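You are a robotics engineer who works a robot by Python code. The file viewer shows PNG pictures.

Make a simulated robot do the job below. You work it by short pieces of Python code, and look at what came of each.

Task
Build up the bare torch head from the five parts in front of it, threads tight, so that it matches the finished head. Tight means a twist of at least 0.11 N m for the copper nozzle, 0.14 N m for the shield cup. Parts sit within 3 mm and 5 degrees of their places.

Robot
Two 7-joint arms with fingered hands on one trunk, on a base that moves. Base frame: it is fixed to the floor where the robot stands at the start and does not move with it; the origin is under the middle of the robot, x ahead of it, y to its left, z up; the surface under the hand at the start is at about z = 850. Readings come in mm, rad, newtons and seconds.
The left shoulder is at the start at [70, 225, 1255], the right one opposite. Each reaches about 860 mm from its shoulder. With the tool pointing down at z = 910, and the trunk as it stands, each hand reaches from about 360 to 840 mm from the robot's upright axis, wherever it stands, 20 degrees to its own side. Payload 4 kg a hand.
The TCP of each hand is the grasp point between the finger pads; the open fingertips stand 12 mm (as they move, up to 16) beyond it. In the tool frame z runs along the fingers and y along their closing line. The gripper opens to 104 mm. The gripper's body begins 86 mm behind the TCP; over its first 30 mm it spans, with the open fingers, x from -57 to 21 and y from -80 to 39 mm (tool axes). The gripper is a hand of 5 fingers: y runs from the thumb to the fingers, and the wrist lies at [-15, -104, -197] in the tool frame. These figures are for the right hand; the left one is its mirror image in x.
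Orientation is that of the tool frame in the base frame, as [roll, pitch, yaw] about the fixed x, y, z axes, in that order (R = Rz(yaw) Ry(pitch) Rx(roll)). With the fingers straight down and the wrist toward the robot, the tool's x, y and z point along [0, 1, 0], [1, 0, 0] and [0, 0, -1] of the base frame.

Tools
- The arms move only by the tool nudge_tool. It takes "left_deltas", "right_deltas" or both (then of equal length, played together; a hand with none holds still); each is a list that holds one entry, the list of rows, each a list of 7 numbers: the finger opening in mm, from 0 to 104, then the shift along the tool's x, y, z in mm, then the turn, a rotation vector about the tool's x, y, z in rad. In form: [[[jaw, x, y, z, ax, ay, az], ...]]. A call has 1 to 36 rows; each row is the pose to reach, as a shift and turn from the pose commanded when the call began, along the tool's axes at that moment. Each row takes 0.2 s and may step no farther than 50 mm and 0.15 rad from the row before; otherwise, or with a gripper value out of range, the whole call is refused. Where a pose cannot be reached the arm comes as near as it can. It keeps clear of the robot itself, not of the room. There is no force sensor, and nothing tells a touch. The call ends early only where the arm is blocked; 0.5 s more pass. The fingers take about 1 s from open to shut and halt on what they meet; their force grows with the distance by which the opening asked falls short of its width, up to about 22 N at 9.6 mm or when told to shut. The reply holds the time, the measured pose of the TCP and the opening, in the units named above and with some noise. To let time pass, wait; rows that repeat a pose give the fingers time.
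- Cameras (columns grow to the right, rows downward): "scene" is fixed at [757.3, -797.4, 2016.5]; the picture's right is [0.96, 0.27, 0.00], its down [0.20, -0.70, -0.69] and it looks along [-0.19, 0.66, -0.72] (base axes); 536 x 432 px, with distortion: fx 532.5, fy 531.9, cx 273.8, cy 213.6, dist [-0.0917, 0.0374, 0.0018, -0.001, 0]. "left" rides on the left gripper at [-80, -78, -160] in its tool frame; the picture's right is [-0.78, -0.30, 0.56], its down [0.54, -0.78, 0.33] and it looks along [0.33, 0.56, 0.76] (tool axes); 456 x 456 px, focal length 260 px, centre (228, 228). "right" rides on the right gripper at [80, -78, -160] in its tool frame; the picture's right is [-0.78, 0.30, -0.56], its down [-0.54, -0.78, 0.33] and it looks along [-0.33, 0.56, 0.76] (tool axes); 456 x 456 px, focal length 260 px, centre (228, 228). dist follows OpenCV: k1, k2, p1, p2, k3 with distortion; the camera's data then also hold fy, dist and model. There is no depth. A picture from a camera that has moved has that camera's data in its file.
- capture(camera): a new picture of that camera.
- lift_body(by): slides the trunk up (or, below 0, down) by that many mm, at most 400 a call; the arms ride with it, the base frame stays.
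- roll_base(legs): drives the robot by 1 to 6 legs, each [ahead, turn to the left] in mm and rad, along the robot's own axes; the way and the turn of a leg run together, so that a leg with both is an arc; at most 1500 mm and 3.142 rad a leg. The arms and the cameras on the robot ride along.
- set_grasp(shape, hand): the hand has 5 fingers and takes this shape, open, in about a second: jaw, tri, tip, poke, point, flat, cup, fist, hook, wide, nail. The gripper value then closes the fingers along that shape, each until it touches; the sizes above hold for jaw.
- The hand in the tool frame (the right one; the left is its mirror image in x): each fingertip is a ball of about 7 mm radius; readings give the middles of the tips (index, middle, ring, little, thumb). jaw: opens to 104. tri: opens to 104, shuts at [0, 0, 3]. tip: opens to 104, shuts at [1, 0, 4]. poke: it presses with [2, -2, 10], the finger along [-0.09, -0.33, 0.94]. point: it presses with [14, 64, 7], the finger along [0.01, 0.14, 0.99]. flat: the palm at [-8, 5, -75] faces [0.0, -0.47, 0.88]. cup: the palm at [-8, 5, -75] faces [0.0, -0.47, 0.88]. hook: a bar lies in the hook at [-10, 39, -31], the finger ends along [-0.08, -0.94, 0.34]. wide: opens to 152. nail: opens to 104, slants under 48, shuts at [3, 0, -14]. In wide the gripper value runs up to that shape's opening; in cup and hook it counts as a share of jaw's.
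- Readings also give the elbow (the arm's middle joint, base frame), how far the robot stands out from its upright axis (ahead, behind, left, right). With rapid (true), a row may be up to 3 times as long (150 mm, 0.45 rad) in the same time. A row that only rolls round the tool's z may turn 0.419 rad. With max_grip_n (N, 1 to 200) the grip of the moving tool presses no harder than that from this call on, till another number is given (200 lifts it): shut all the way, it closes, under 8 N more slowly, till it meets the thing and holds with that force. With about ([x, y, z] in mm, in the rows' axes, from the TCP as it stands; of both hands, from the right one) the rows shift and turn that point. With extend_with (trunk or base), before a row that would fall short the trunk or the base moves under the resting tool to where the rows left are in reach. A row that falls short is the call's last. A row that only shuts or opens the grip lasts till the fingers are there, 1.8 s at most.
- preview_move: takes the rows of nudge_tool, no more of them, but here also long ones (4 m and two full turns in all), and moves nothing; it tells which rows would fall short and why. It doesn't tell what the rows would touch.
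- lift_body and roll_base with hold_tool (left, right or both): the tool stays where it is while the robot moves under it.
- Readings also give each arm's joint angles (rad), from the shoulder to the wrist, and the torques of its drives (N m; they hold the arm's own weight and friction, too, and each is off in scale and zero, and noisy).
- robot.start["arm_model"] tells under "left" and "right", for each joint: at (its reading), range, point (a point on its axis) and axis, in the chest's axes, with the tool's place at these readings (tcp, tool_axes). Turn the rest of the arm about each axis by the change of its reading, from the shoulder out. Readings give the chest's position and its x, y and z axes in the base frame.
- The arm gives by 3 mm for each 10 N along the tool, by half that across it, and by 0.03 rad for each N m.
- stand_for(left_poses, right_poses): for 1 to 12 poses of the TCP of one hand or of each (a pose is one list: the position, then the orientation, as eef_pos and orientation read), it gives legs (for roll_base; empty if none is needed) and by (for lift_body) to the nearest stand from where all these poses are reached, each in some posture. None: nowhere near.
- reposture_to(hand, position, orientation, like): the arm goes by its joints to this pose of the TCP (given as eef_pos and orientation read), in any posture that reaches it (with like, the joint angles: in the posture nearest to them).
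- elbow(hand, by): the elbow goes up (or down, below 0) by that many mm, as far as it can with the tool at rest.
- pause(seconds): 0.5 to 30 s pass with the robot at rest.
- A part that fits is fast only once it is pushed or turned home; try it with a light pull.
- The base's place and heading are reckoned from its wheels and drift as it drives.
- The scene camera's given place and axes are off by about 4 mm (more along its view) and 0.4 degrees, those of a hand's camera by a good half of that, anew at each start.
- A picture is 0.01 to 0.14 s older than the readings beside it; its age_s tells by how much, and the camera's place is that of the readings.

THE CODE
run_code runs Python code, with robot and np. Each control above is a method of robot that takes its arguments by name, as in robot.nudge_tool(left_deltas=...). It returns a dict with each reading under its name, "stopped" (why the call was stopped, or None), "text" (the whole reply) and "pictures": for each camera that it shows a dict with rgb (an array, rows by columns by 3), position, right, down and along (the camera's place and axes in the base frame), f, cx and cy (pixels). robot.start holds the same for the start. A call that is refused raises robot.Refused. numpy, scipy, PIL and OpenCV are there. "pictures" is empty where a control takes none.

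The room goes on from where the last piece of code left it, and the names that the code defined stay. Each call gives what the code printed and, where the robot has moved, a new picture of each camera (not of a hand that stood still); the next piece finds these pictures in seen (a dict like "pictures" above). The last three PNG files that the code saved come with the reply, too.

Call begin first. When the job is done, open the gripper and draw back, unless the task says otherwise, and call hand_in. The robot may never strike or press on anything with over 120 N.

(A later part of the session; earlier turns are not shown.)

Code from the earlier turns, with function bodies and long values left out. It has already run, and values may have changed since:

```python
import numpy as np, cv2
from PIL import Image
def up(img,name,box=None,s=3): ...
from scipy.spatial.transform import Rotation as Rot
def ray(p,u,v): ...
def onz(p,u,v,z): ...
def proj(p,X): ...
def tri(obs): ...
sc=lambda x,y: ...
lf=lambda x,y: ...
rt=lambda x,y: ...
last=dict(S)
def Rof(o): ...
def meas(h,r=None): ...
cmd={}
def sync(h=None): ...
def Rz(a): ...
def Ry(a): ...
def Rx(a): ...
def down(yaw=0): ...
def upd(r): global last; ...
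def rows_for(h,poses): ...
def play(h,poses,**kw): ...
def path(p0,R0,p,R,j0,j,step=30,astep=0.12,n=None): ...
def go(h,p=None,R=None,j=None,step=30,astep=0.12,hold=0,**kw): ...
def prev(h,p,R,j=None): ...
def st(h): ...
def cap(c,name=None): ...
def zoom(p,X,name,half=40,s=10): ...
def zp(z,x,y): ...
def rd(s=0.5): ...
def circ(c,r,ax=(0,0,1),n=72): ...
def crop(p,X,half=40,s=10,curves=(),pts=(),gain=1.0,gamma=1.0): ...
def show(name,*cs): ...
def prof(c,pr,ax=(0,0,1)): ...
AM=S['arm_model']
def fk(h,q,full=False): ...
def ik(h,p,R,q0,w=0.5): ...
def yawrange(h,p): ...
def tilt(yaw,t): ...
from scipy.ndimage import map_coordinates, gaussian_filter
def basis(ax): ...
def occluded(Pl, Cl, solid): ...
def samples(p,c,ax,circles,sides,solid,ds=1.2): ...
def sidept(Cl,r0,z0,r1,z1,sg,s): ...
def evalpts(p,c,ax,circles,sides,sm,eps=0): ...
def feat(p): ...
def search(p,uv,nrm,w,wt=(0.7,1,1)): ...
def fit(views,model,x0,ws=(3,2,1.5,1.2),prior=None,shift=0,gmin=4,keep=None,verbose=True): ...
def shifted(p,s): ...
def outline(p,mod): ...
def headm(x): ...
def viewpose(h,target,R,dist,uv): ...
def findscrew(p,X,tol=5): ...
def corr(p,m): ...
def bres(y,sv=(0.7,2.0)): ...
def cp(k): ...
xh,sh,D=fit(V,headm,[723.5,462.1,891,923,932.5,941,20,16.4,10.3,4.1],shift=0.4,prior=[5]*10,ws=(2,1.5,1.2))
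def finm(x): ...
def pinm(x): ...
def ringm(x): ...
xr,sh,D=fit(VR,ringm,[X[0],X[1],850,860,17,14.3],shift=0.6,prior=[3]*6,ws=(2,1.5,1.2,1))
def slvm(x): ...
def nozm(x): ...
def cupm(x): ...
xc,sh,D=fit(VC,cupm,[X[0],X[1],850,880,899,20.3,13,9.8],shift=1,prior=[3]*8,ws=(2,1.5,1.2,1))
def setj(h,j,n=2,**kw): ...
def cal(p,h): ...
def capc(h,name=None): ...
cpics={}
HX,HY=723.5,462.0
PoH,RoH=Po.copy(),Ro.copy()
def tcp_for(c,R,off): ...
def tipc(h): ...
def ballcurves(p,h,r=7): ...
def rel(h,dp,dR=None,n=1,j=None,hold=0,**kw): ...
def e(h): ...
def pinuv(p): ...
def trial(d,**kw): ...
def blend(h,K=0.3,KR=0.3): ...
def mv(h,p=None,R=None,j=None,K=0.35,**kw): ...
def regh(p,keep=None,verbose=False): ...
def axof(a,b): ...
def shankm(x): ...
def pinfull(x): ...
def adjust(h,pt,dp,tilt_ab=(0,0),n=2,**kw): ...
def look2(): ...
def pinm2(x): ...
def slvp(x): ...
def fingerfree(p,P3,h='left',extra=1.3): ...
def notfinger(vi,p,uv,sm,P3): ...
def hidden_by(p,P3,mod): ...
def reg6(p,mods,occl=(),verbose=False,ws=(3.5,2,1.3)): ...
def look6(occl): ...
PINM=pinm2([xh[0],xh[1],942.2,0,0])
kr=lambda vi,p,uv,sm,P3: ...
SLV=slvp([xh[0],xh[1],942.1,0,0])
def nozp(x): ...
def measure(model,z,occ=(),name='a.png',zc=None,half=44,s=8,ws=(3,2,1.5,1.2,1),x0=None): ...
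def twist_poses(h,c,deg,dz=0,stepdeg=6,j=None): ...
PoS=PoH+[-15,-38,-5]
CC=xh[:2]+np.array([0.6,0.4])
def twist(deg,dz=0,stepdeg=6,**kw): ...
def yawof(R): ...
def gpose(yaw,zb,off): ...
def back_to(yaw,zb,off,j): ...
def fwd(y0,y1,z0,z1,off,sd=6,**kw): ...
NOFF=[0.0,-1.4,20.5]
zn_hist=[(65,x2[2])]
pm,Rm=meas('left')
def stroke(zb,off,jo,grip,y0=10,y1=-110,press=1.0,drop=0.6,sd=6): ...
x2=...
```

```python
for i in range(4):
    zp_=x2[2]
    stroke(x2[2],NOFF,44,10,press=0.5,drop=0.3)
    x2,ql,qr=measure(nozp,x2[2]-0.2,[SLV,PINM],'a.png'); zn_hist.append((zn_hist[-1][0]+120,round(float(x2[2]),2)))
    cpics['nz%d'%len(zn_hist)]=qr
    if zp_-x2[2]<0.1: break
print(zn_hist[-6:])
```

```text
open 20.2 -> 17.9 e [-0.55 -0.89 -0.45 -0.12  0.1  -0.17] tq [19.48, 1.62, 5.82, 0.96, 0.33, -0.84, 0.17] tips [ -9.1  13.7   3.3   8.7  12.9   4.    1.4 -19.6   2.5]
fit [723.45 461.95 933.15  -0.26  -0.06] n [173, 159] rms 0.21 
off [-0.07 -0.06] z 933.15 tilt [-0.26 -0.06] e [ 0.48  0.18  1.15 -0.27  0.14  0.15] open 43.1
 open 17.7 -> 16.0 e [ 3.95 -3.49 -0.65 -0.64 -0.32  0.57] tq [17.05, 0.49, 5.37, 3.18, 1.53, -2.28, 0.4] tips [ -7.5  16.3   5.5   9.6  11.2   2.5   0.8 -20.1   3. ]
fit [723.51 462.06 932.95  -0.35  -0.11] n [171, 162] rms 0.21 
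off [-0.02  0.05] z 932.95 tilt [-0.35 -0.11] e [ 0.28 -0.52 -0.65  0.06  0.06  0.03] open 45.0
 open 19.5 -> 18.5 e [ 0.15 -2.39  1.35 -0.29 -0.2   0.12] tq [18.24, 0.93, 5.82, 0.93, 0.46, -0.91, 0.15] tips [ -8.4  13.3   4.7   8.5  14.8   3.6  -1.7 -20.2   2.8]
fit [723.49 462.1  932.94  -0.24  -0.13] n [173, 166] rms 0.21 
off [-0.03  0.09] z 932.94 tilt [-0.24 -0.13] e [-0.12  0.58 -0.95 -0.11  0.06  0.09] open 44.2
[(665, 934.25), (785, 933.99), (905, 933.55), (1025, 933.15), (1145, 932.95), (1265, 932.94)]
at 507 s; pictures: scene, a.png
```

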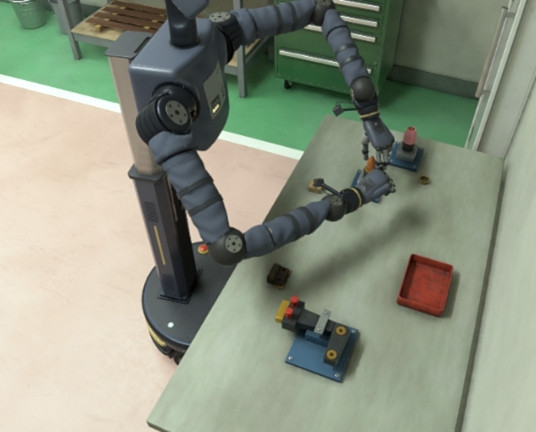

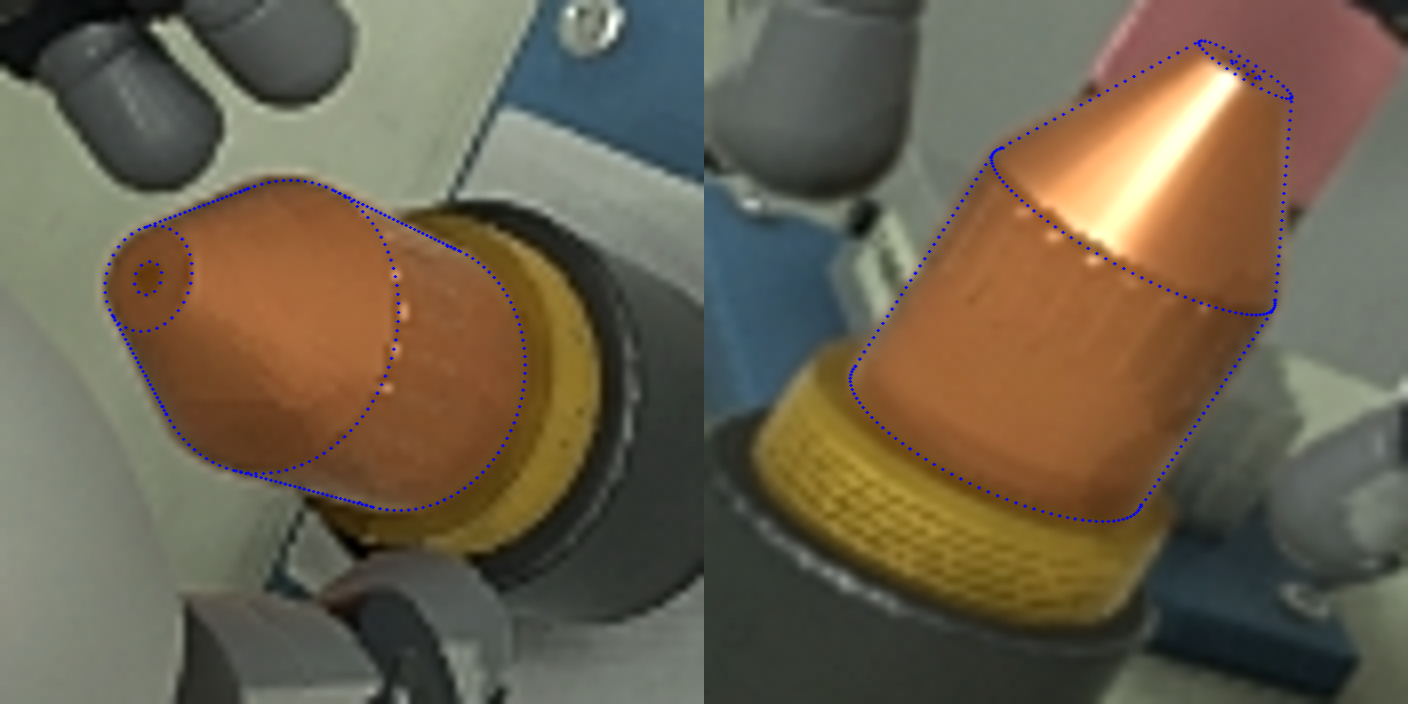

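```python
def unwrap(p,R,z0,z1,a0,a1,da=0.5,dz=0.25):
    A=np.radians(np.arange(a0,a1,da));Z=np.arange(z1,z0,-dz)
    P=np.stack(np.broadcast_arrays(xh[0]+R*np.cos(A)[None],xh[1]+R*np.sin(A)[None],Z[:,None]),-1).reshape(-1,3)
    uv=proj(p,P)
    return np.stack([map_coordinates(p['rgb'][...,c].astype(float),[uv[:,1],uv[:,0]],order=3,mode='nearest') for c in range(3)],-1).reshape(len(Z),len(A),3)
def avgcap(h,n=4):
    ps=[]
    for i in range(n): ps.append(capc(h)); rd()
    q=dict(ps[0]); q['rgb']=np.mean([p['rgb'].astype(float) for p in ps],0); return q
QR=qr
def ribs():
    p=avgcap('right'); q=dict(QR); q['rgb']=p['rgb']; q.pop('lab',None)
    U=unwrap(q,13.3,943,960,-170,-70).mean(-1)
    return U-gaussian_filter(U,(0,14))
def ribshow(Us,name='b.png'):
    im=np.concatenate([np.r_[U,np.full((2,U.shape[1]),30)] for U in Us],0)
    Image.fromarray(np.clip(128+im*9,0,255).astype(np.uint8)).resize((im.shape[1]*4,im.shape[0]*2),Image.BICUBIC).save(name)
def ribphase(U,per=18):
    s=U[12:50].mean(0); a=np.arange(len(s))*0.5; w=np.hanning(len(s))
    c=(s*w*np.exp(-2j*np.pi*a/per)).sum(); return -np.angle(c)/2/np.pi*per, abs(c)
def tq(n=6):
    T=[]
    for i in range(n): rd(); T.append(last['left_joint torques'])
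    return np.mean(T,0)
Us=[ribs()]
print([(per,round(ribphase(Us[0],per)[1])) for per in (12,15,16.4,18,20,22.5)])
def tighten(zb,off,jo,grip,y0=-30,y1=-60):
    back_to(y0,zb,off,jo)
    setj('left',0,1,max_grip_n=grip); rd()
    t0=tq(3); print(' closed',last['left_opening'],np.array(last['left_fingertips'])[[0,1,4]].ravel())
    for ya,yb in zip(np.linspace(y0,y1,4)[:-1],np.linspace(y0,y1,4)[1:]):
        fwd(ya,yb,zb,zb,off,2.5)
        print('  yaw',yb,'e',e('left'),'tq',tq(3)-t0,'tips',np.array(last['left_fingertips'])[[0,1,4]].ravel())
    t1=tq(6); setj('left',jo,3); t2=tq(6); print(' loaded-free',t1-t2)
    back_to(-45,zb,off,jo); return t1-t2
tighten(932.95,NOFF,44,10); Us.append(ribs()); print([ribphase(U) for U in Us]); ribshow(Us)
```

```text
[(12, 32), (15, 147), (16.4, 108), (18, 39), (20, 29), (22.5, 44)]
 closed 15.7 [ -8.7  13.6   5.3   9.6  13.1   4.3   0.  -21.3   4. ]
  yaw -40.0 e [ 0.6  -0.41 -0.45 -0.27  0.03  0.36] tq [-0.7  -1.68 -0.    1.65  0.64  0.5   0.06] tips [ -8.6  14.5   5.5   8.9  12.6   4.    0.8 -20.3   3.3]
  yaw -50.0 e [ 1.07 -0.93 -0.35 -0.22  0.04  0.16] tq [-0.33 -0.93 -0.34  0.93  0.75  0.18  0.03] tips [ -8.6  14.5   5.5   8.9  12.6   4.   -0.2 -20.    3.4]
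  yaw -60.0 e [ 2.07 -0.69 -0.45 -0.31  0.02  0.31] tq [-1.35 -1.13 -1.05  1.19  0.83 -0.22 -0.04] tips [ -9.1  14.2   4.1   8.9  12.6   4.    0.1 -20.5   2.7]
 loaded-free [-2.06 -0.99 -1.35  1.56  0.26 -0.58 -0.08]
[(np.float64(2.8919984644345713), np.float64(38.74654231773782)), (np.float64(1.5733422680090365), np.float64(42.5156636495331))]
at 534 s; pictures: scene, b.png
```

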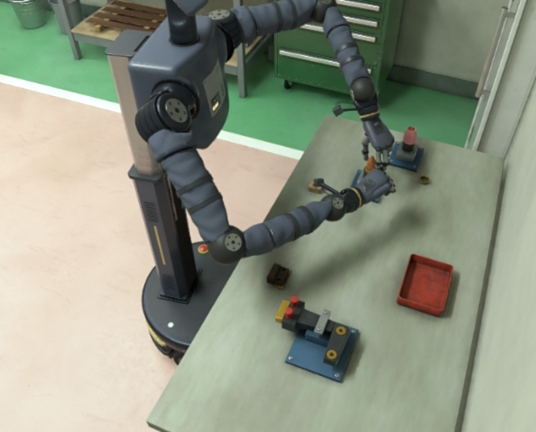

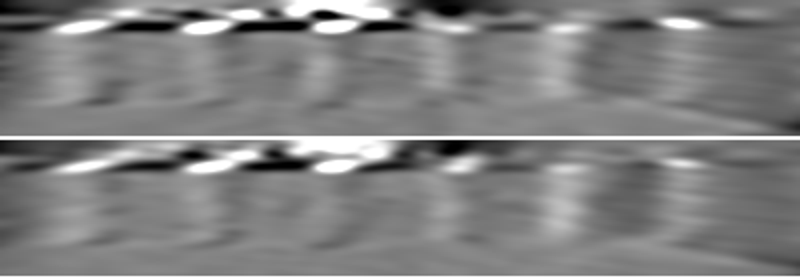

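```python
def jac(h,q,pt):
    m=AM[h]; R=np.eye(3); t=np.zeros(3); J=[]
    ca=np.array(last['chest axes']).T; c0=np.array(last['chest position'])
    for i in range(7):
        a=np.array(m['axis'][i],float);a/=np.linalg.norm(a); c=np.array(m['point'][i],float)
        aw=ca@R@a; cw=c0+ca@(R@c+t)
        J.append(np.r_[np.cross(aw,(pt-cw)/1000),aw])
        Ri=Rot.from_rotvec(a*(q[i]-m['at'][i])).as_matrix(); t=R@(c-Ri@c)+t; R=R@Ri
    return np.array(J)
def wrench(dt,pt):
    J=jac('left',last['left_joint angles'],np.array(pt,float)); W=1/np.array([.6,.6,.4,.4,.12,.12,.05])
    A=np.r_[J*W[:,None],np.diag([1/30,1/30,1/30,1/.15,1/.15,1/2])]
    w=np.linalg.lstsq(A,np.r_[dt*W,np.zeros(6)],rcond=None)[0]; sd=np.sqrt(np.diag(np.linalg.inv(A.T@A)))
    return w,sd
def tighten(zb,off,jo,grip,y0=-34,y1=-56,zg=16):
    back_to(y0,zb,off,jo)
    setj('left',0,1,max_grip_n=grip); rd(); print(' closed',last['left_opening'],np.array(last['left_fingertips'])[[0,1,4]].ravel(),e('left'))
    fwd(y0,y1,zb,zb,off,2.5)
    t1=tq(10); print(' turned',last['left_opening'],np.array(last['left_fingertips'])[[0,1,4]].ravel(),e('left'))
    setj('left',jo,3); t2=tq(10); print(' loaded-free',t1-t2,'wrench',*wrench(t1-t2,[xh[0],xh[1],zb+zg]),e('left'))
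    back_to(-45,zb,off,jo)
for g in (10,16):
    tighten(932.95,NOFF,44,g); Us.append(ribs())
print([np.round(ribphase(U,15),1) for U in Us]); ribshow(Us)
```

```text
closed 19.7 [ -8.4  15.6   4.    8.9  14.3   2.7   0.2 -19.3   2.6] [-0.09  0.78 -0.15 -0.19  0.02 -0.14]
 turned 18.1 [ -7.8  15.6   2.9   8.6  13.4   3.7   0.  -19.8   3. ] [-1.31 -0.35 -0.15 -0.31 -0.01  0.21]
 loaded-free [ 0.53 -0.5   0.62 -0.01 -0.09  0.39 -0.13] wrench [ 1.4  -1.19  0.12 -0.01 -0.01 -0.16] [0.97 0.86 1.16 0.14 0.14 0.11] [-1.01 -0.65 -0.35 -0.36 -0.04 -0.25]
 closed 18.1 [-10.6  13.7   3.9   8.   13.7   3.1  -0.1 -20.2   2.6] [ 1.81 -0.02 -1.05 -0.27  0.22 -0.14]
 turned 16.7 [ -9.8  14.9   4.3   8.9  12.6   4.    0.1 -18.9   3. ] [ 2.29  0.25 -0.65 -0.27  0.03  0.26]
 loaded-free [ 0.42 -0.5   0.31  0.78  0.04 -0.02 -0.11] wrench [-1.22 -0.25  1.39  0.02 -0.01 -0.2 ] [0.98 0.87 1.17 0.14 0.14 0.11] [ 1.39 -0.15  0.35 -0.3   0.07 -0.02]
[array([ -5.1, 146.8]), array([ -4.8, 126.7]), array([ -6.2, 100.9]), array([ -5.2, 140.9])]
at 574 s; pictures: scene, b.png
```

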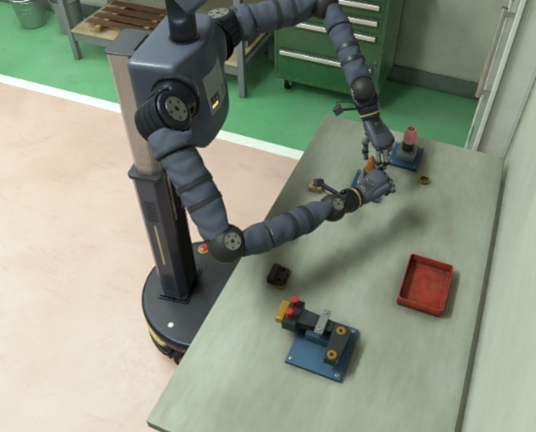

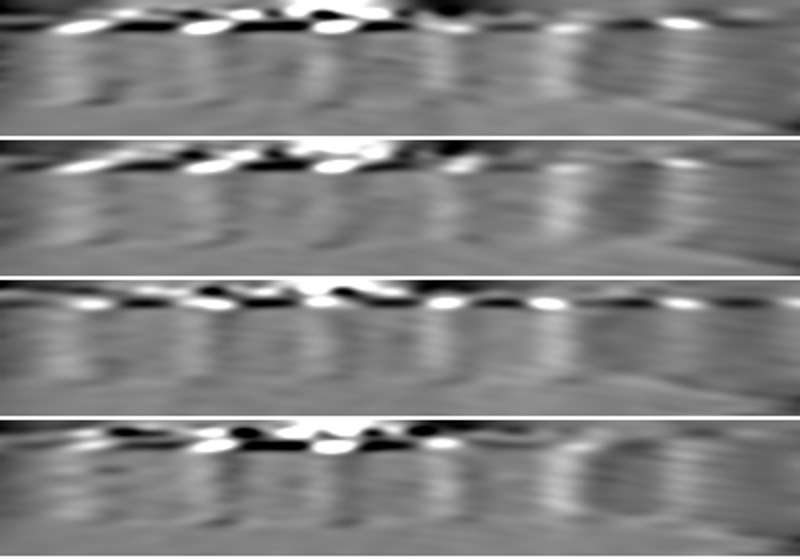

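```python
tighten(932.95,NOFF,44,22,y0=-27,y1=-64); Us.append(ribs())
print([np.round(ribphase(U,15),1) for U in Us])
x2,ql,qr=measure(nozp,933,[SLV,PINM],'a.png')
cpics['noz_done_l'],cpics['noz_done_r']=ql,qr
```

```text
closed 16.0 [-10.3  14.    4.2   7.5  14.6   4.3  -0.9 -19.4   2.3] [ 0.33  0.53  0.45 -0.4   0.1   0.2 ]
 turned 0.1 [-14.2   5.5   3.5   7.7   4.6   5.6  10.1   3.6  -2.5] [ 5.96 -7.75  3.55 -0.83 -0.6  -0.05]
 loaded-free [-4.27  3.86 -5.29  1.72  0.11 -3.66  0.02] wrench [-13.38  10.81   0.3    0.03   0.01  -0.13] [0.9  0.83 1.08 0.14 0.14 0.11] [ 0.66  0.95 -0.25 -0.28  0.24 -0.1 ]
[array([ -5.1, 146.8]), array([ -4.8, 126.7]), array([ -6.2, 100.9]), array([ -5.2, 140.9]), array([ -4.7, 101.2])]
fit [723.53 462.22 933.08  -0.39  -0.39] n [174, 163] rms 0.21 
off [0.   0.22] z 933.08 tilt [-0.39 -0.39] e [ 1.08 -0.52  1.15 -0.27  0.14 -0.25] open 45.4
at 597 s; pictures: scene, a.png
```

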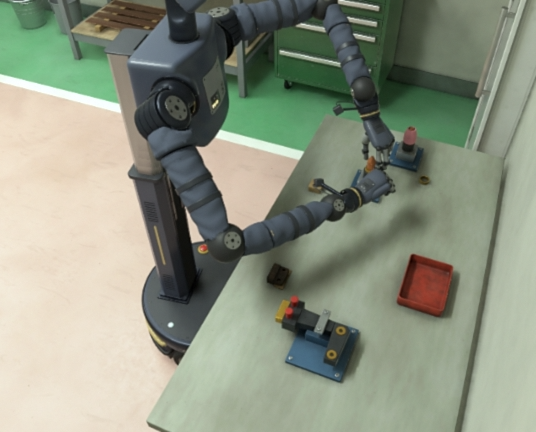

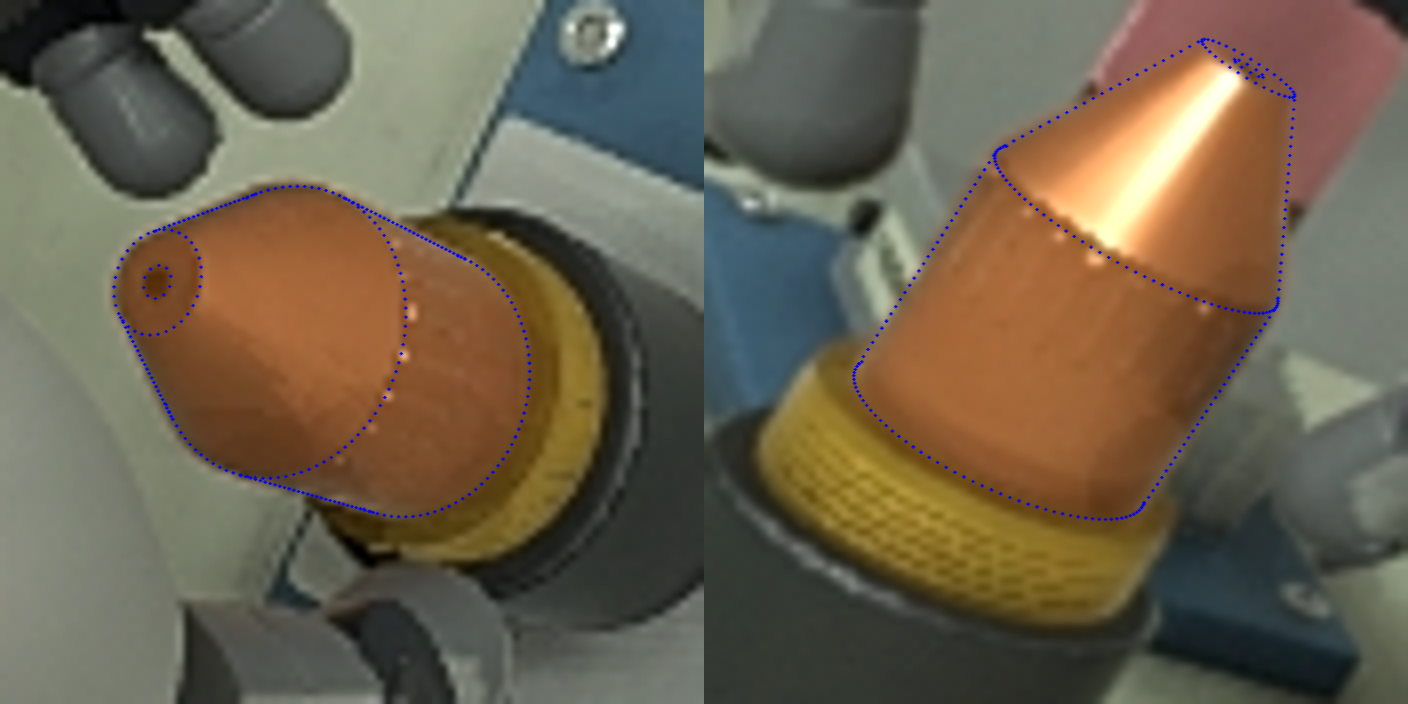

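```python
NOZ=nozp([xh[0],xh[1],932.95,0,0])
rel('left',[0,0,75],n=6); blend('left')
mv('right',PoS+[-20,-110,70],tilt(45,38))
Rg=down(20)
def ringp(x):
    Ro,Ri,h=16.4,13.75,11.3
    return [x[0],x[1],x[2]],axof(x[3],x[4]),[(Ro,0),(Ro,h),(Ri,h)],[((Ro,0),(Ro,h))],[(Ro,0),(Ro,h)]
Pg=tcp_for([xr[0],xr[1],858],Rg,[-0.3,-1.2,4]);print(Pg,prev('left',Pg,Rg).split('\n')[0])
mv('left',[800,490,1050],down(0),j=54)
mv('left',[Pg[0],Pg[1],1030],Rg); print(last['left_elbow'])
mv('left',[Pg[0],Pg[1],930],Rg,step=20); rd(); print(e('left'),last['left_elbow'],last['left_fingertips'])
p1=capc('left')
x1,sh,D=fit([p1],ringp,[xr[0],xr[1],849.6,0,0],prior=[3,3,.1,.1,.1],ws=(3,1.5,1.2,1),keep=notfinger)
show('a.png',crop(p1,x1[:3],40,7,[outline(p1,ringp(x1))]));
```

```text
[899.25 537.59 862.  ] every row is in reach
[539.9, 670.7, 1309.0]
[-0.87  1.8   0.18 -0.08 -0.09  0.08] [549.0, 651.8, 1254.1] [[-9.5, 32.5, 4.3], [8.1, 34.4, 4.2], [24.8, -7.4, -56.1], [35.7, -8.0, -61.2], [-0.2, -35.1, 3.5]]
fit [898.35 535.47 849.64  -0.03  -0.06] n [215] rms 0.16
at 607 s; pictures: scene, right, left, a.png
```

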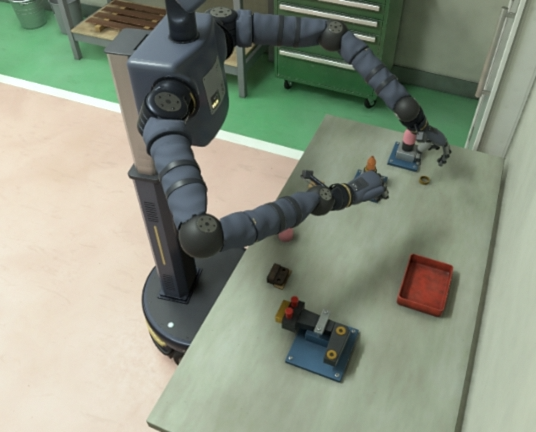

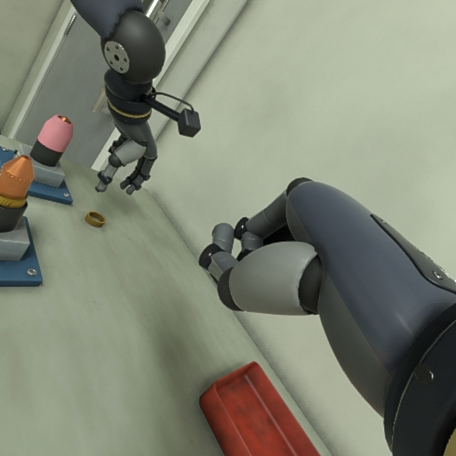

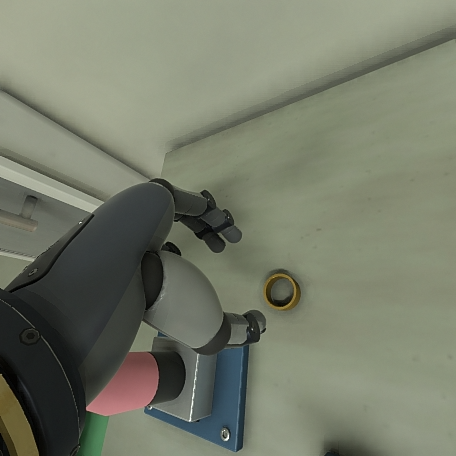

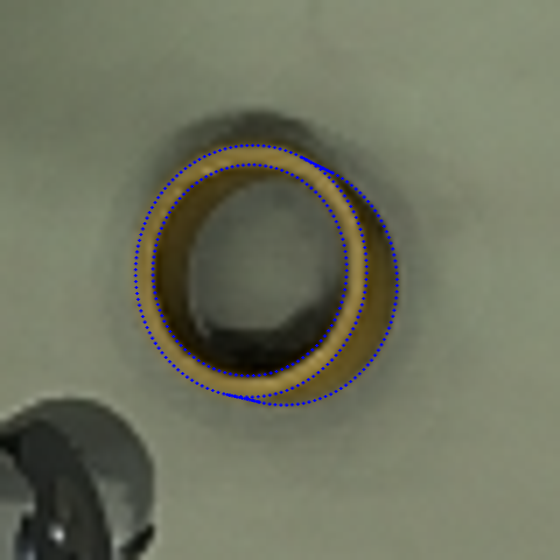

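```python
Pg=tcp_for([898.3,536.2,858],Rg,[-0.3,-1.2,4])
mv('left',[Pg[0],Pg[1],885],Rg,step=12); print(e('left'))
mv('left',Pg+[0,0,5],Rg,step=6); print(e('left'))
mv('left',Pg,Rg,step=2.5); print(e('left'),meas('left')[0]); rd()
p2=capc('left'); pm,Rm=meas('left')
x2,sh,D=fit([p2],ringp,x1,prior=[3,3,.1,.1,.1],ws=(3,1.5,1.2,1),keep=notfinger); print('in tool',Rm.T@(x2[:3]-pm))
show('a.png',crop(p2,x2[:3]+[0,0,6],55,7,[outline(p2,ringp(x2))],gain=1.4));
```

```text
[ 1.61 -0.06  0.65 -0.08 -0.09  0.08]
[ 0.76 -0.65  1.3  -0.08 -0.09  0.08]
[-0.54 -0.32  0.    0.25  0.07 -0.03] [898.5 536.4 862. ]
fit [896.97 535.5  849.66  -0.05  -0.1 ] n [215] rms 0.16 
in tool [-0.76 -1.89 12.33]
at 610 s; pictures: scene, left, a.png
```

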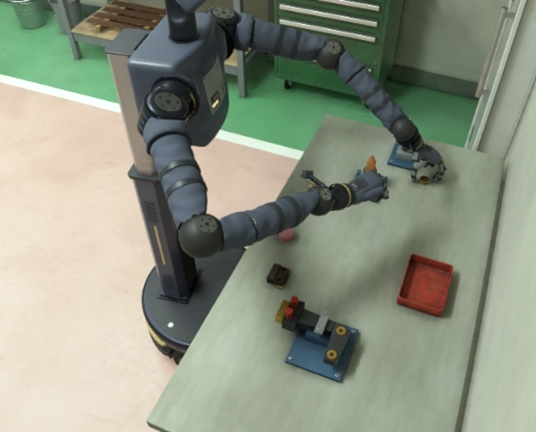

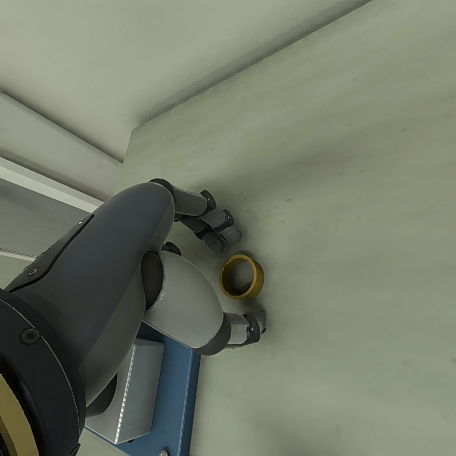

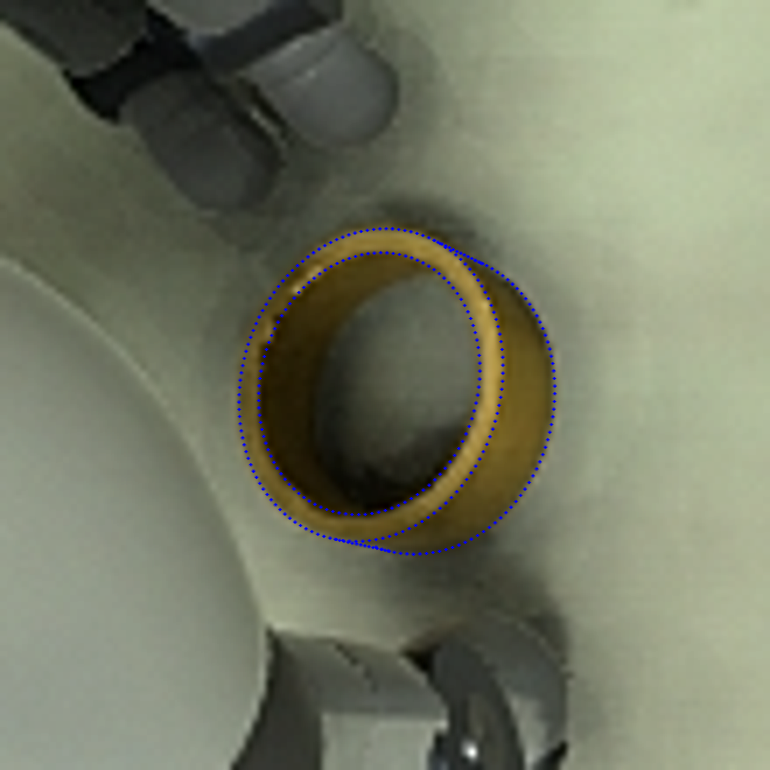

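```python
setj('left',0,1,max_grip_n=6); rd(); print(last['left_opening'],last['left_fingertips'])
p1=capc('left')
rel('left',[0,0,32],n=5); rd(); print(last['left_opening'],last['left_fingertips'])
p3=capc('left'); pm,Rm=meas('left')
x3,sh,D=fit([p3],ringp,[*(pm+Rm@[-0.5,-1.8,12.3]),0,0],prior=[3,3,.3,5,5],ws=(3,1.5,1.2,1),keep=notfinger); print(Rm.T@(x3[:3]-pm))
show('a.png',crop(p1,(238,276),44,7,gain=1.4),crop(p3,(238,276),44,7,[outline(p3,ringp(x3))],gain=1.4));
```

```text
28.1 [[-8.3, 19.6, 4.2], [8.3, 19.0, 4.1], [24.5, -7.5, -56.3], [35.7, -8.0, -61.2], [-0.8, -22.9, 3.0]]
27.3 [[-8.3, 19.6, 4.2], [8.3, 19.0, 4.1], [24.9, -3.6, -65.2], [36.0, -5.5, -70.0], [-0.8, -22.9, 3.0]]
fit [898.49 535.35 881.94   1.03  -1.29] n [138] rms 0.14 
[-0.45 -0.26 12.76]
at 615 s; pictures: scene, left, a.png
```

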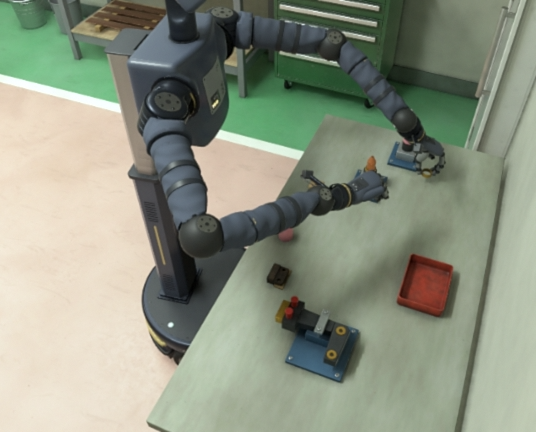

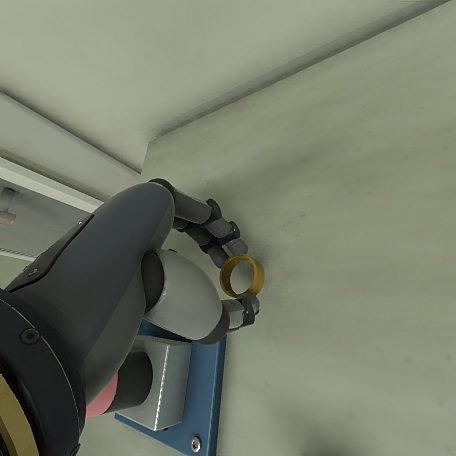

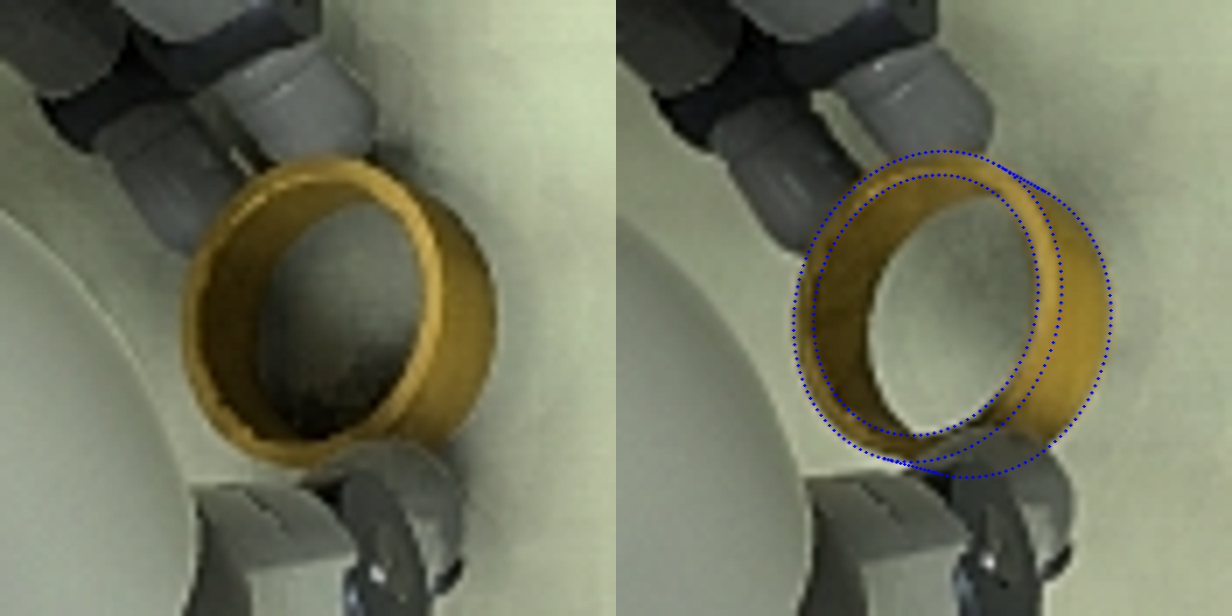

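```python
mv('left',[898,536,1040],Rg,step=20)
Rg=down(-45)
mv('left',[HX,HY,1040],Rg,step=20,astep=0.09)
mv('right',PoH+[-10,-60,20],RoH); mv('right',PoH+[0,-5,-5],RoH)
mv('left',[HX+0.5,HY,993],Rg,step=10)
x2,ql,qr=measure(ringp,980.3,[NOZ],'a.png',ws=(4,2,1.5,1.2,1))
```

```text
fit [722.59 462.82 979.41  -1.01  -0.99] n [137, 137] rms 0.20 
off [-0.93  0.81] z 979.41 tilt [-1.01 -0.99] e [ 0.26  1.04  0.23 -0.11 -0.   -0.03] open 27.4
at 624 s; pictures: scene, right, left, a.png
```

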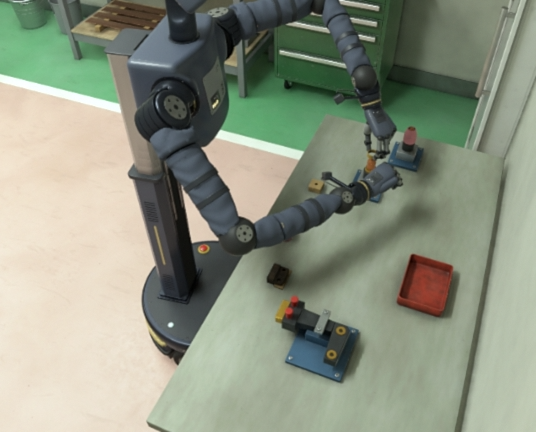

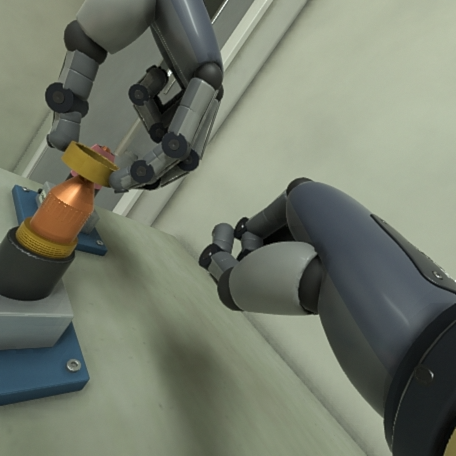

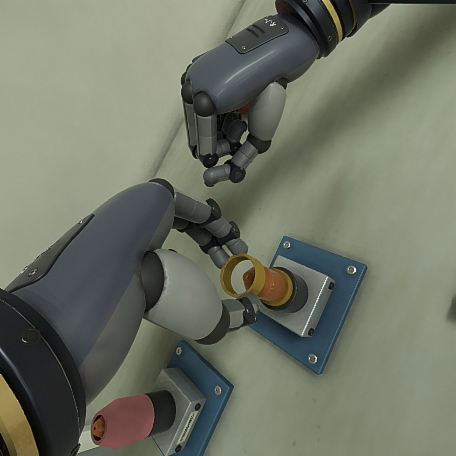

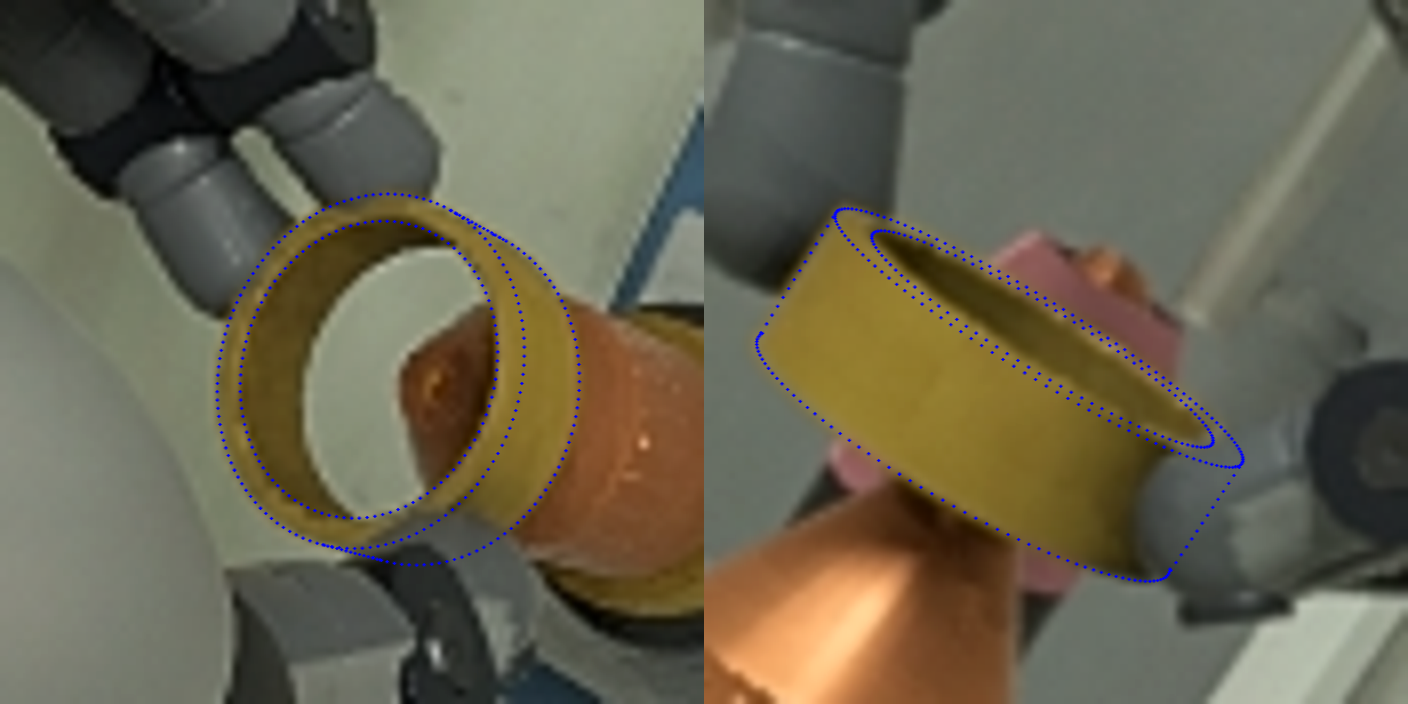

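```python
adjust('left',x2[:3],[0.9,-0.7,-18],(x2[3],x2[4]),n=6)
x2,ql,qr=measure(ringp,961.4,[NOZ],'a.png',zc=962)
```

```text
fit [723.57 461.46 962.93  -0.43  -0.21] n [132, 137] rms 0.20 
off [ 0.04 -0.55] z 962.93 tilt [-0.43 -0.21] e [-0.38 -0.2   1.16  0.24 -0.03 -0.09] open 27.4
at 626 s; pictures: scene, left, a.png
```

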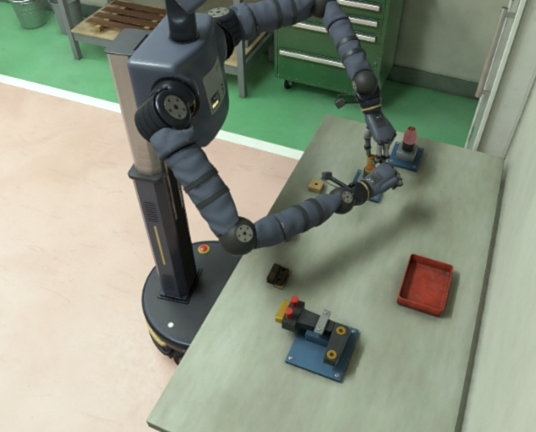

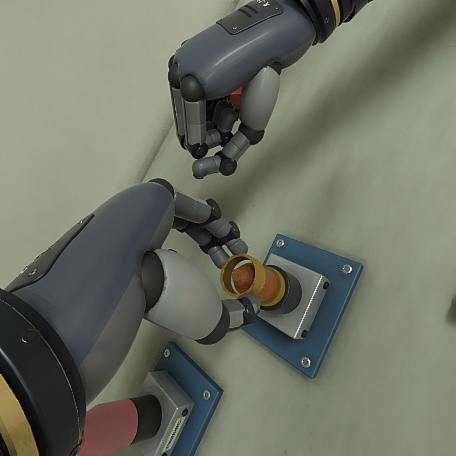

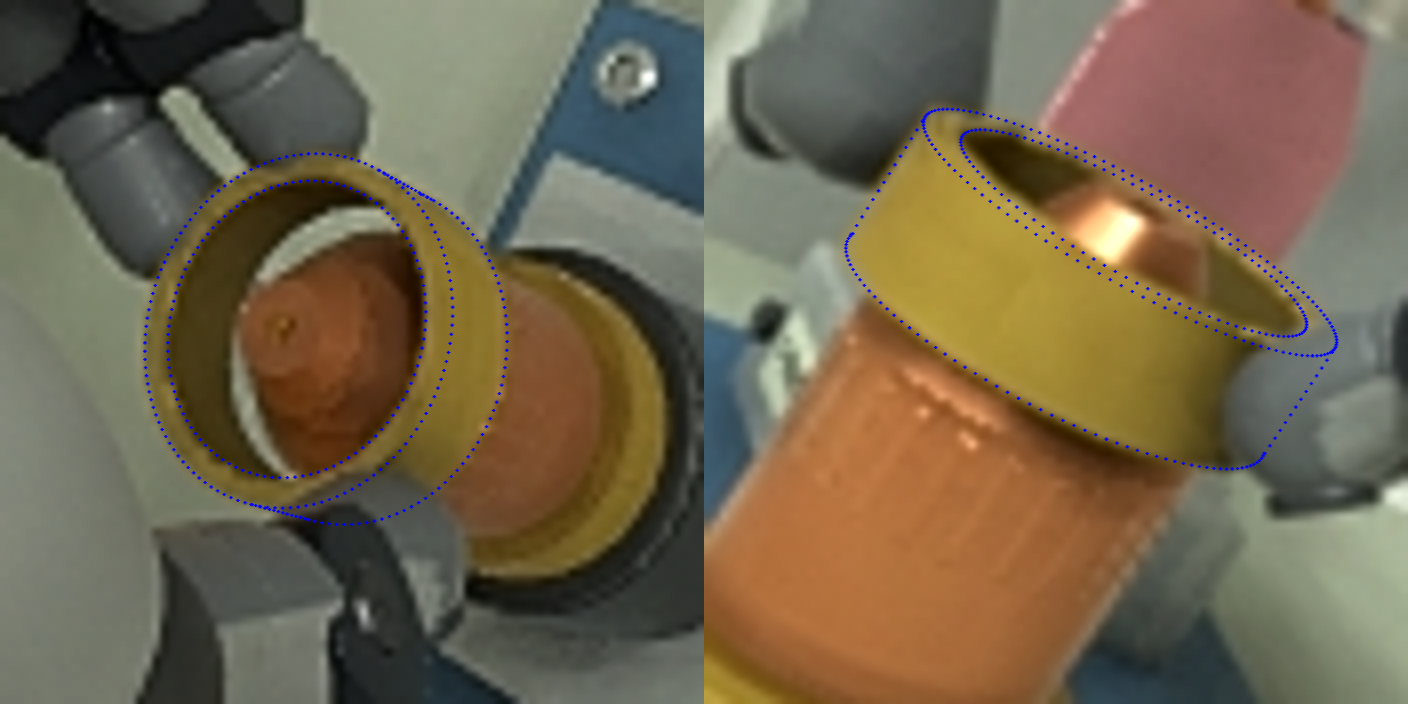

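```python
rel('left',[0,0.35,-10],n=6)
x2,ql,qr=measure(ringp,952.5,[NOZ],'a.png',zc=955)
if x2[2]<954 and np.hypot(*x2[3:5])<2.5:
    rel('left',[0,0,-15],n=8)
    x2,ql,qr=measure(ringp,937.5,[NOZ],'a.png',zc=950)
```

```text
fit [723.21 462.39 951.9   -0.29  -0.04] n [154, 130] rms 0.20 
off [-0.32  0.38] z 951.90 tilt [-0.29 -0.04] e [ 0.52  0.95 -1.54  0.24 -0.03 -0.09] open 28.2
fit [723.42 462.48 937.39  -0.45  -0.4 ] n [111, 126] rms 0.19 
off [-0.11  0.47] z 937.39 tilt [-0.45 -0.4 ] e [ 0.62 -0.35 -0.24  0.24 -0.03 -0.09] open 28.3
at 631 s; pictures: scene, left, a.png
```

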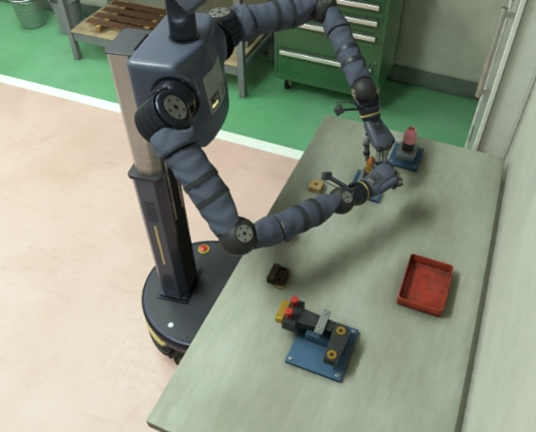

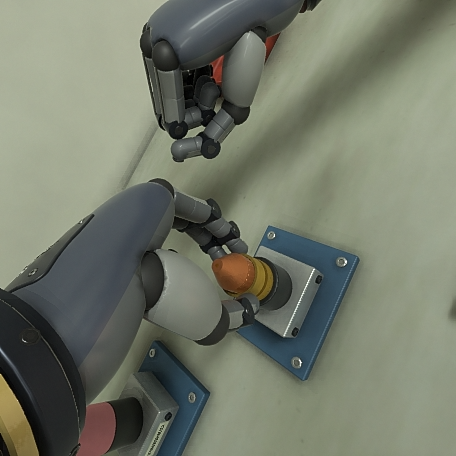

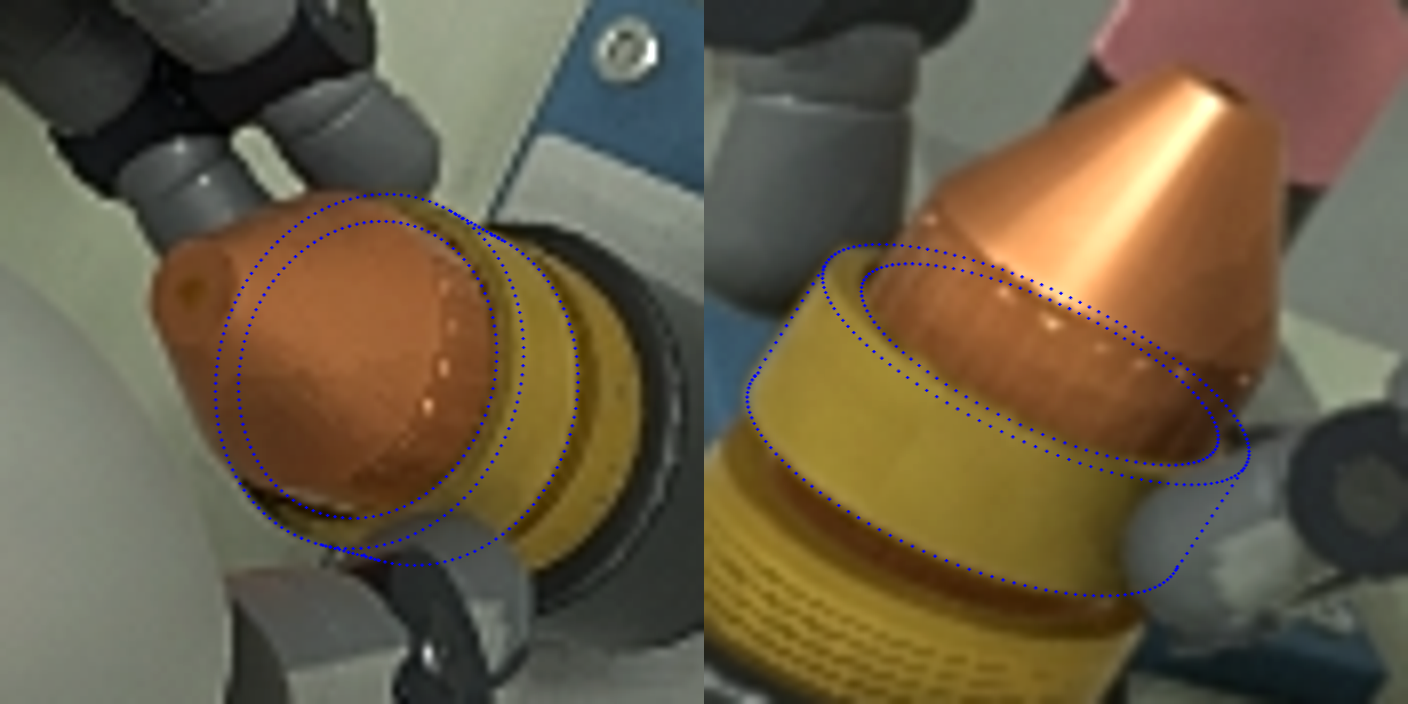

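```python
rel('left',[0,-0.2,-5.5],n=4,hold=1); print(e('left'))
setj('left',54,3)
rel('left',[0,0,60],n=6); blend('left')
x2,ql,qr=measure(ringp,932.9,[NOZ],'a.png',zc=950)
cpics['ring_done_l'],cpics['ring_done_r']=ql,qr; xring=x2
```

```text
[ 1.32 -0.45  0.66  0.16 -0.11 -0.09]
fit [723.59 461.51 933.16   1.78   1.3 ] n [163, 136] rms 0.21 
off [ 0.06 -0.5 ] z 933.16 tilt [1.78 1.3 ] e [ 0.85 -0.76  1.09  0.17 -0.02 -0.07] open 53.5
at 636 s; pictures: scene, left, a.png
```

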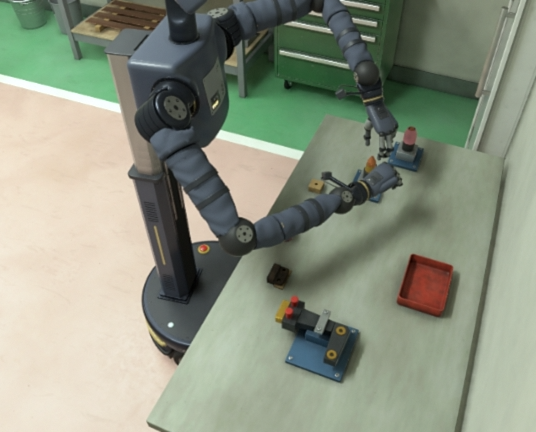

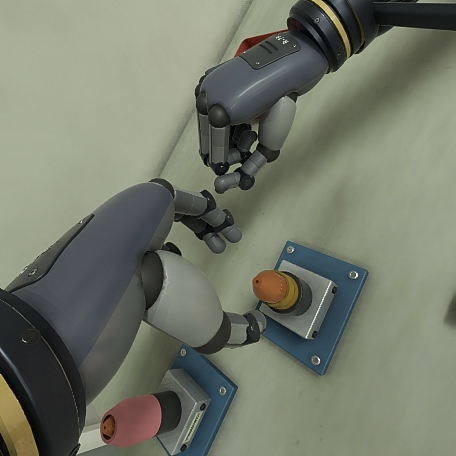

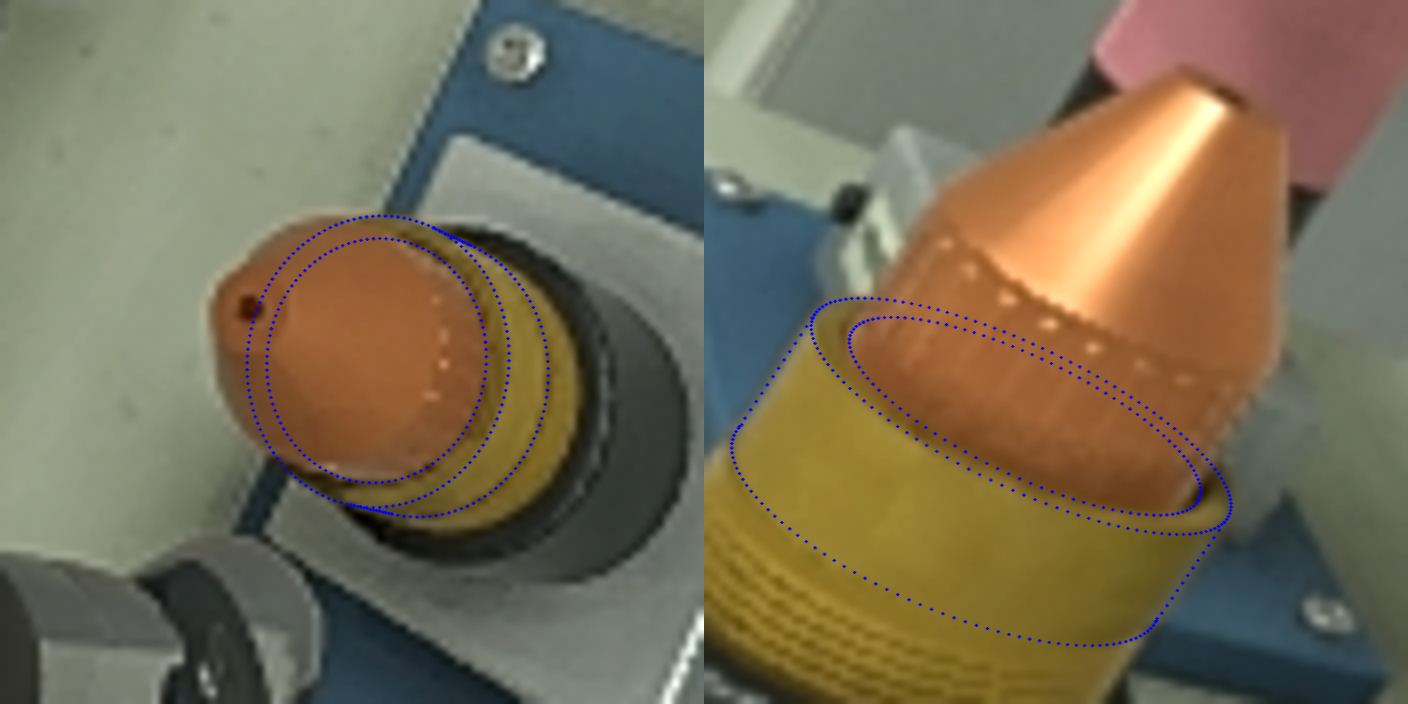

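```python
RING=ringp([xh[0],xh[1],932.9,0,0])
mv('left',[HX,HY,1060],down(-45))
mv('right',PoH+[0,-60,80],tilt(45,35))
mv('right',[600,-170,1120],down(0))
def cupp(x):
    Ro,h1,h2,Rt,Ri=20.4,29.8,49,13,9.75
    return [x[0],x[1],x[2]],axof(x[3],x[4]),[(Ro,0),(Ro,h1),(Rt,h2),(Ri,h2)],[((Ro,0),(Ro,h1)),((Ro,h1),(Rt,h2))],[(Ro,0),(Ro,h1),(Rt,h2)]
Rg=down(-70)
mv('left',[640,300,1040],Rg,j=64)
Pg=tcp_for([xc[0],xc[1],869],Rg,[-0.3,-1.5,4]);print(Pg,prev('left',Pg,Rg).split('\n')[0])
mv('left',[Pg[0]+40,Pg[1]+20,960],Rg); rd(); p0=capc('left')
mv('left',[Pg[0],Pg[1],935],Rg,step=15); rd(); p1=capc('left'); print(e('left'),last['left_joint angles'])
x1,sh,D=fit([p0,p1],cupp,[xc[0],xc[1],849.6,0,0],shift=0.7,prior=[3,3,.3,.1,.1],ws=(4,2,1.5,1.2,1),keep=lambda vi,p,uv,sm,P3:fingerfree(p,P3) if vi else np.ones(len(uv),bool))
show('a.png',*[crop(shifted(p,s_),x1[:3]+[0,0,22],50,6,[outline(shifted(p,s_),cupp(x1))]) for p,s_ in zip((p0,p1),sh)]);
```

```text
[523.44 188.8  873.  ] every row is in reach
[ 0.63 -1.17 -0.36  0.07 -0.13  0.07] [1.496, 0.073, -1.953, 1.881, 0.838, -0.749, 0.915]
fit [523.24 191.38 849.83  -0.05  -0.01] n [287, 274] rms 0.11 ('shifts', [[0.41, 0.26], [-0.94, -0.19]])
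at 648 s; pictures: scene, right, left, a.png
```

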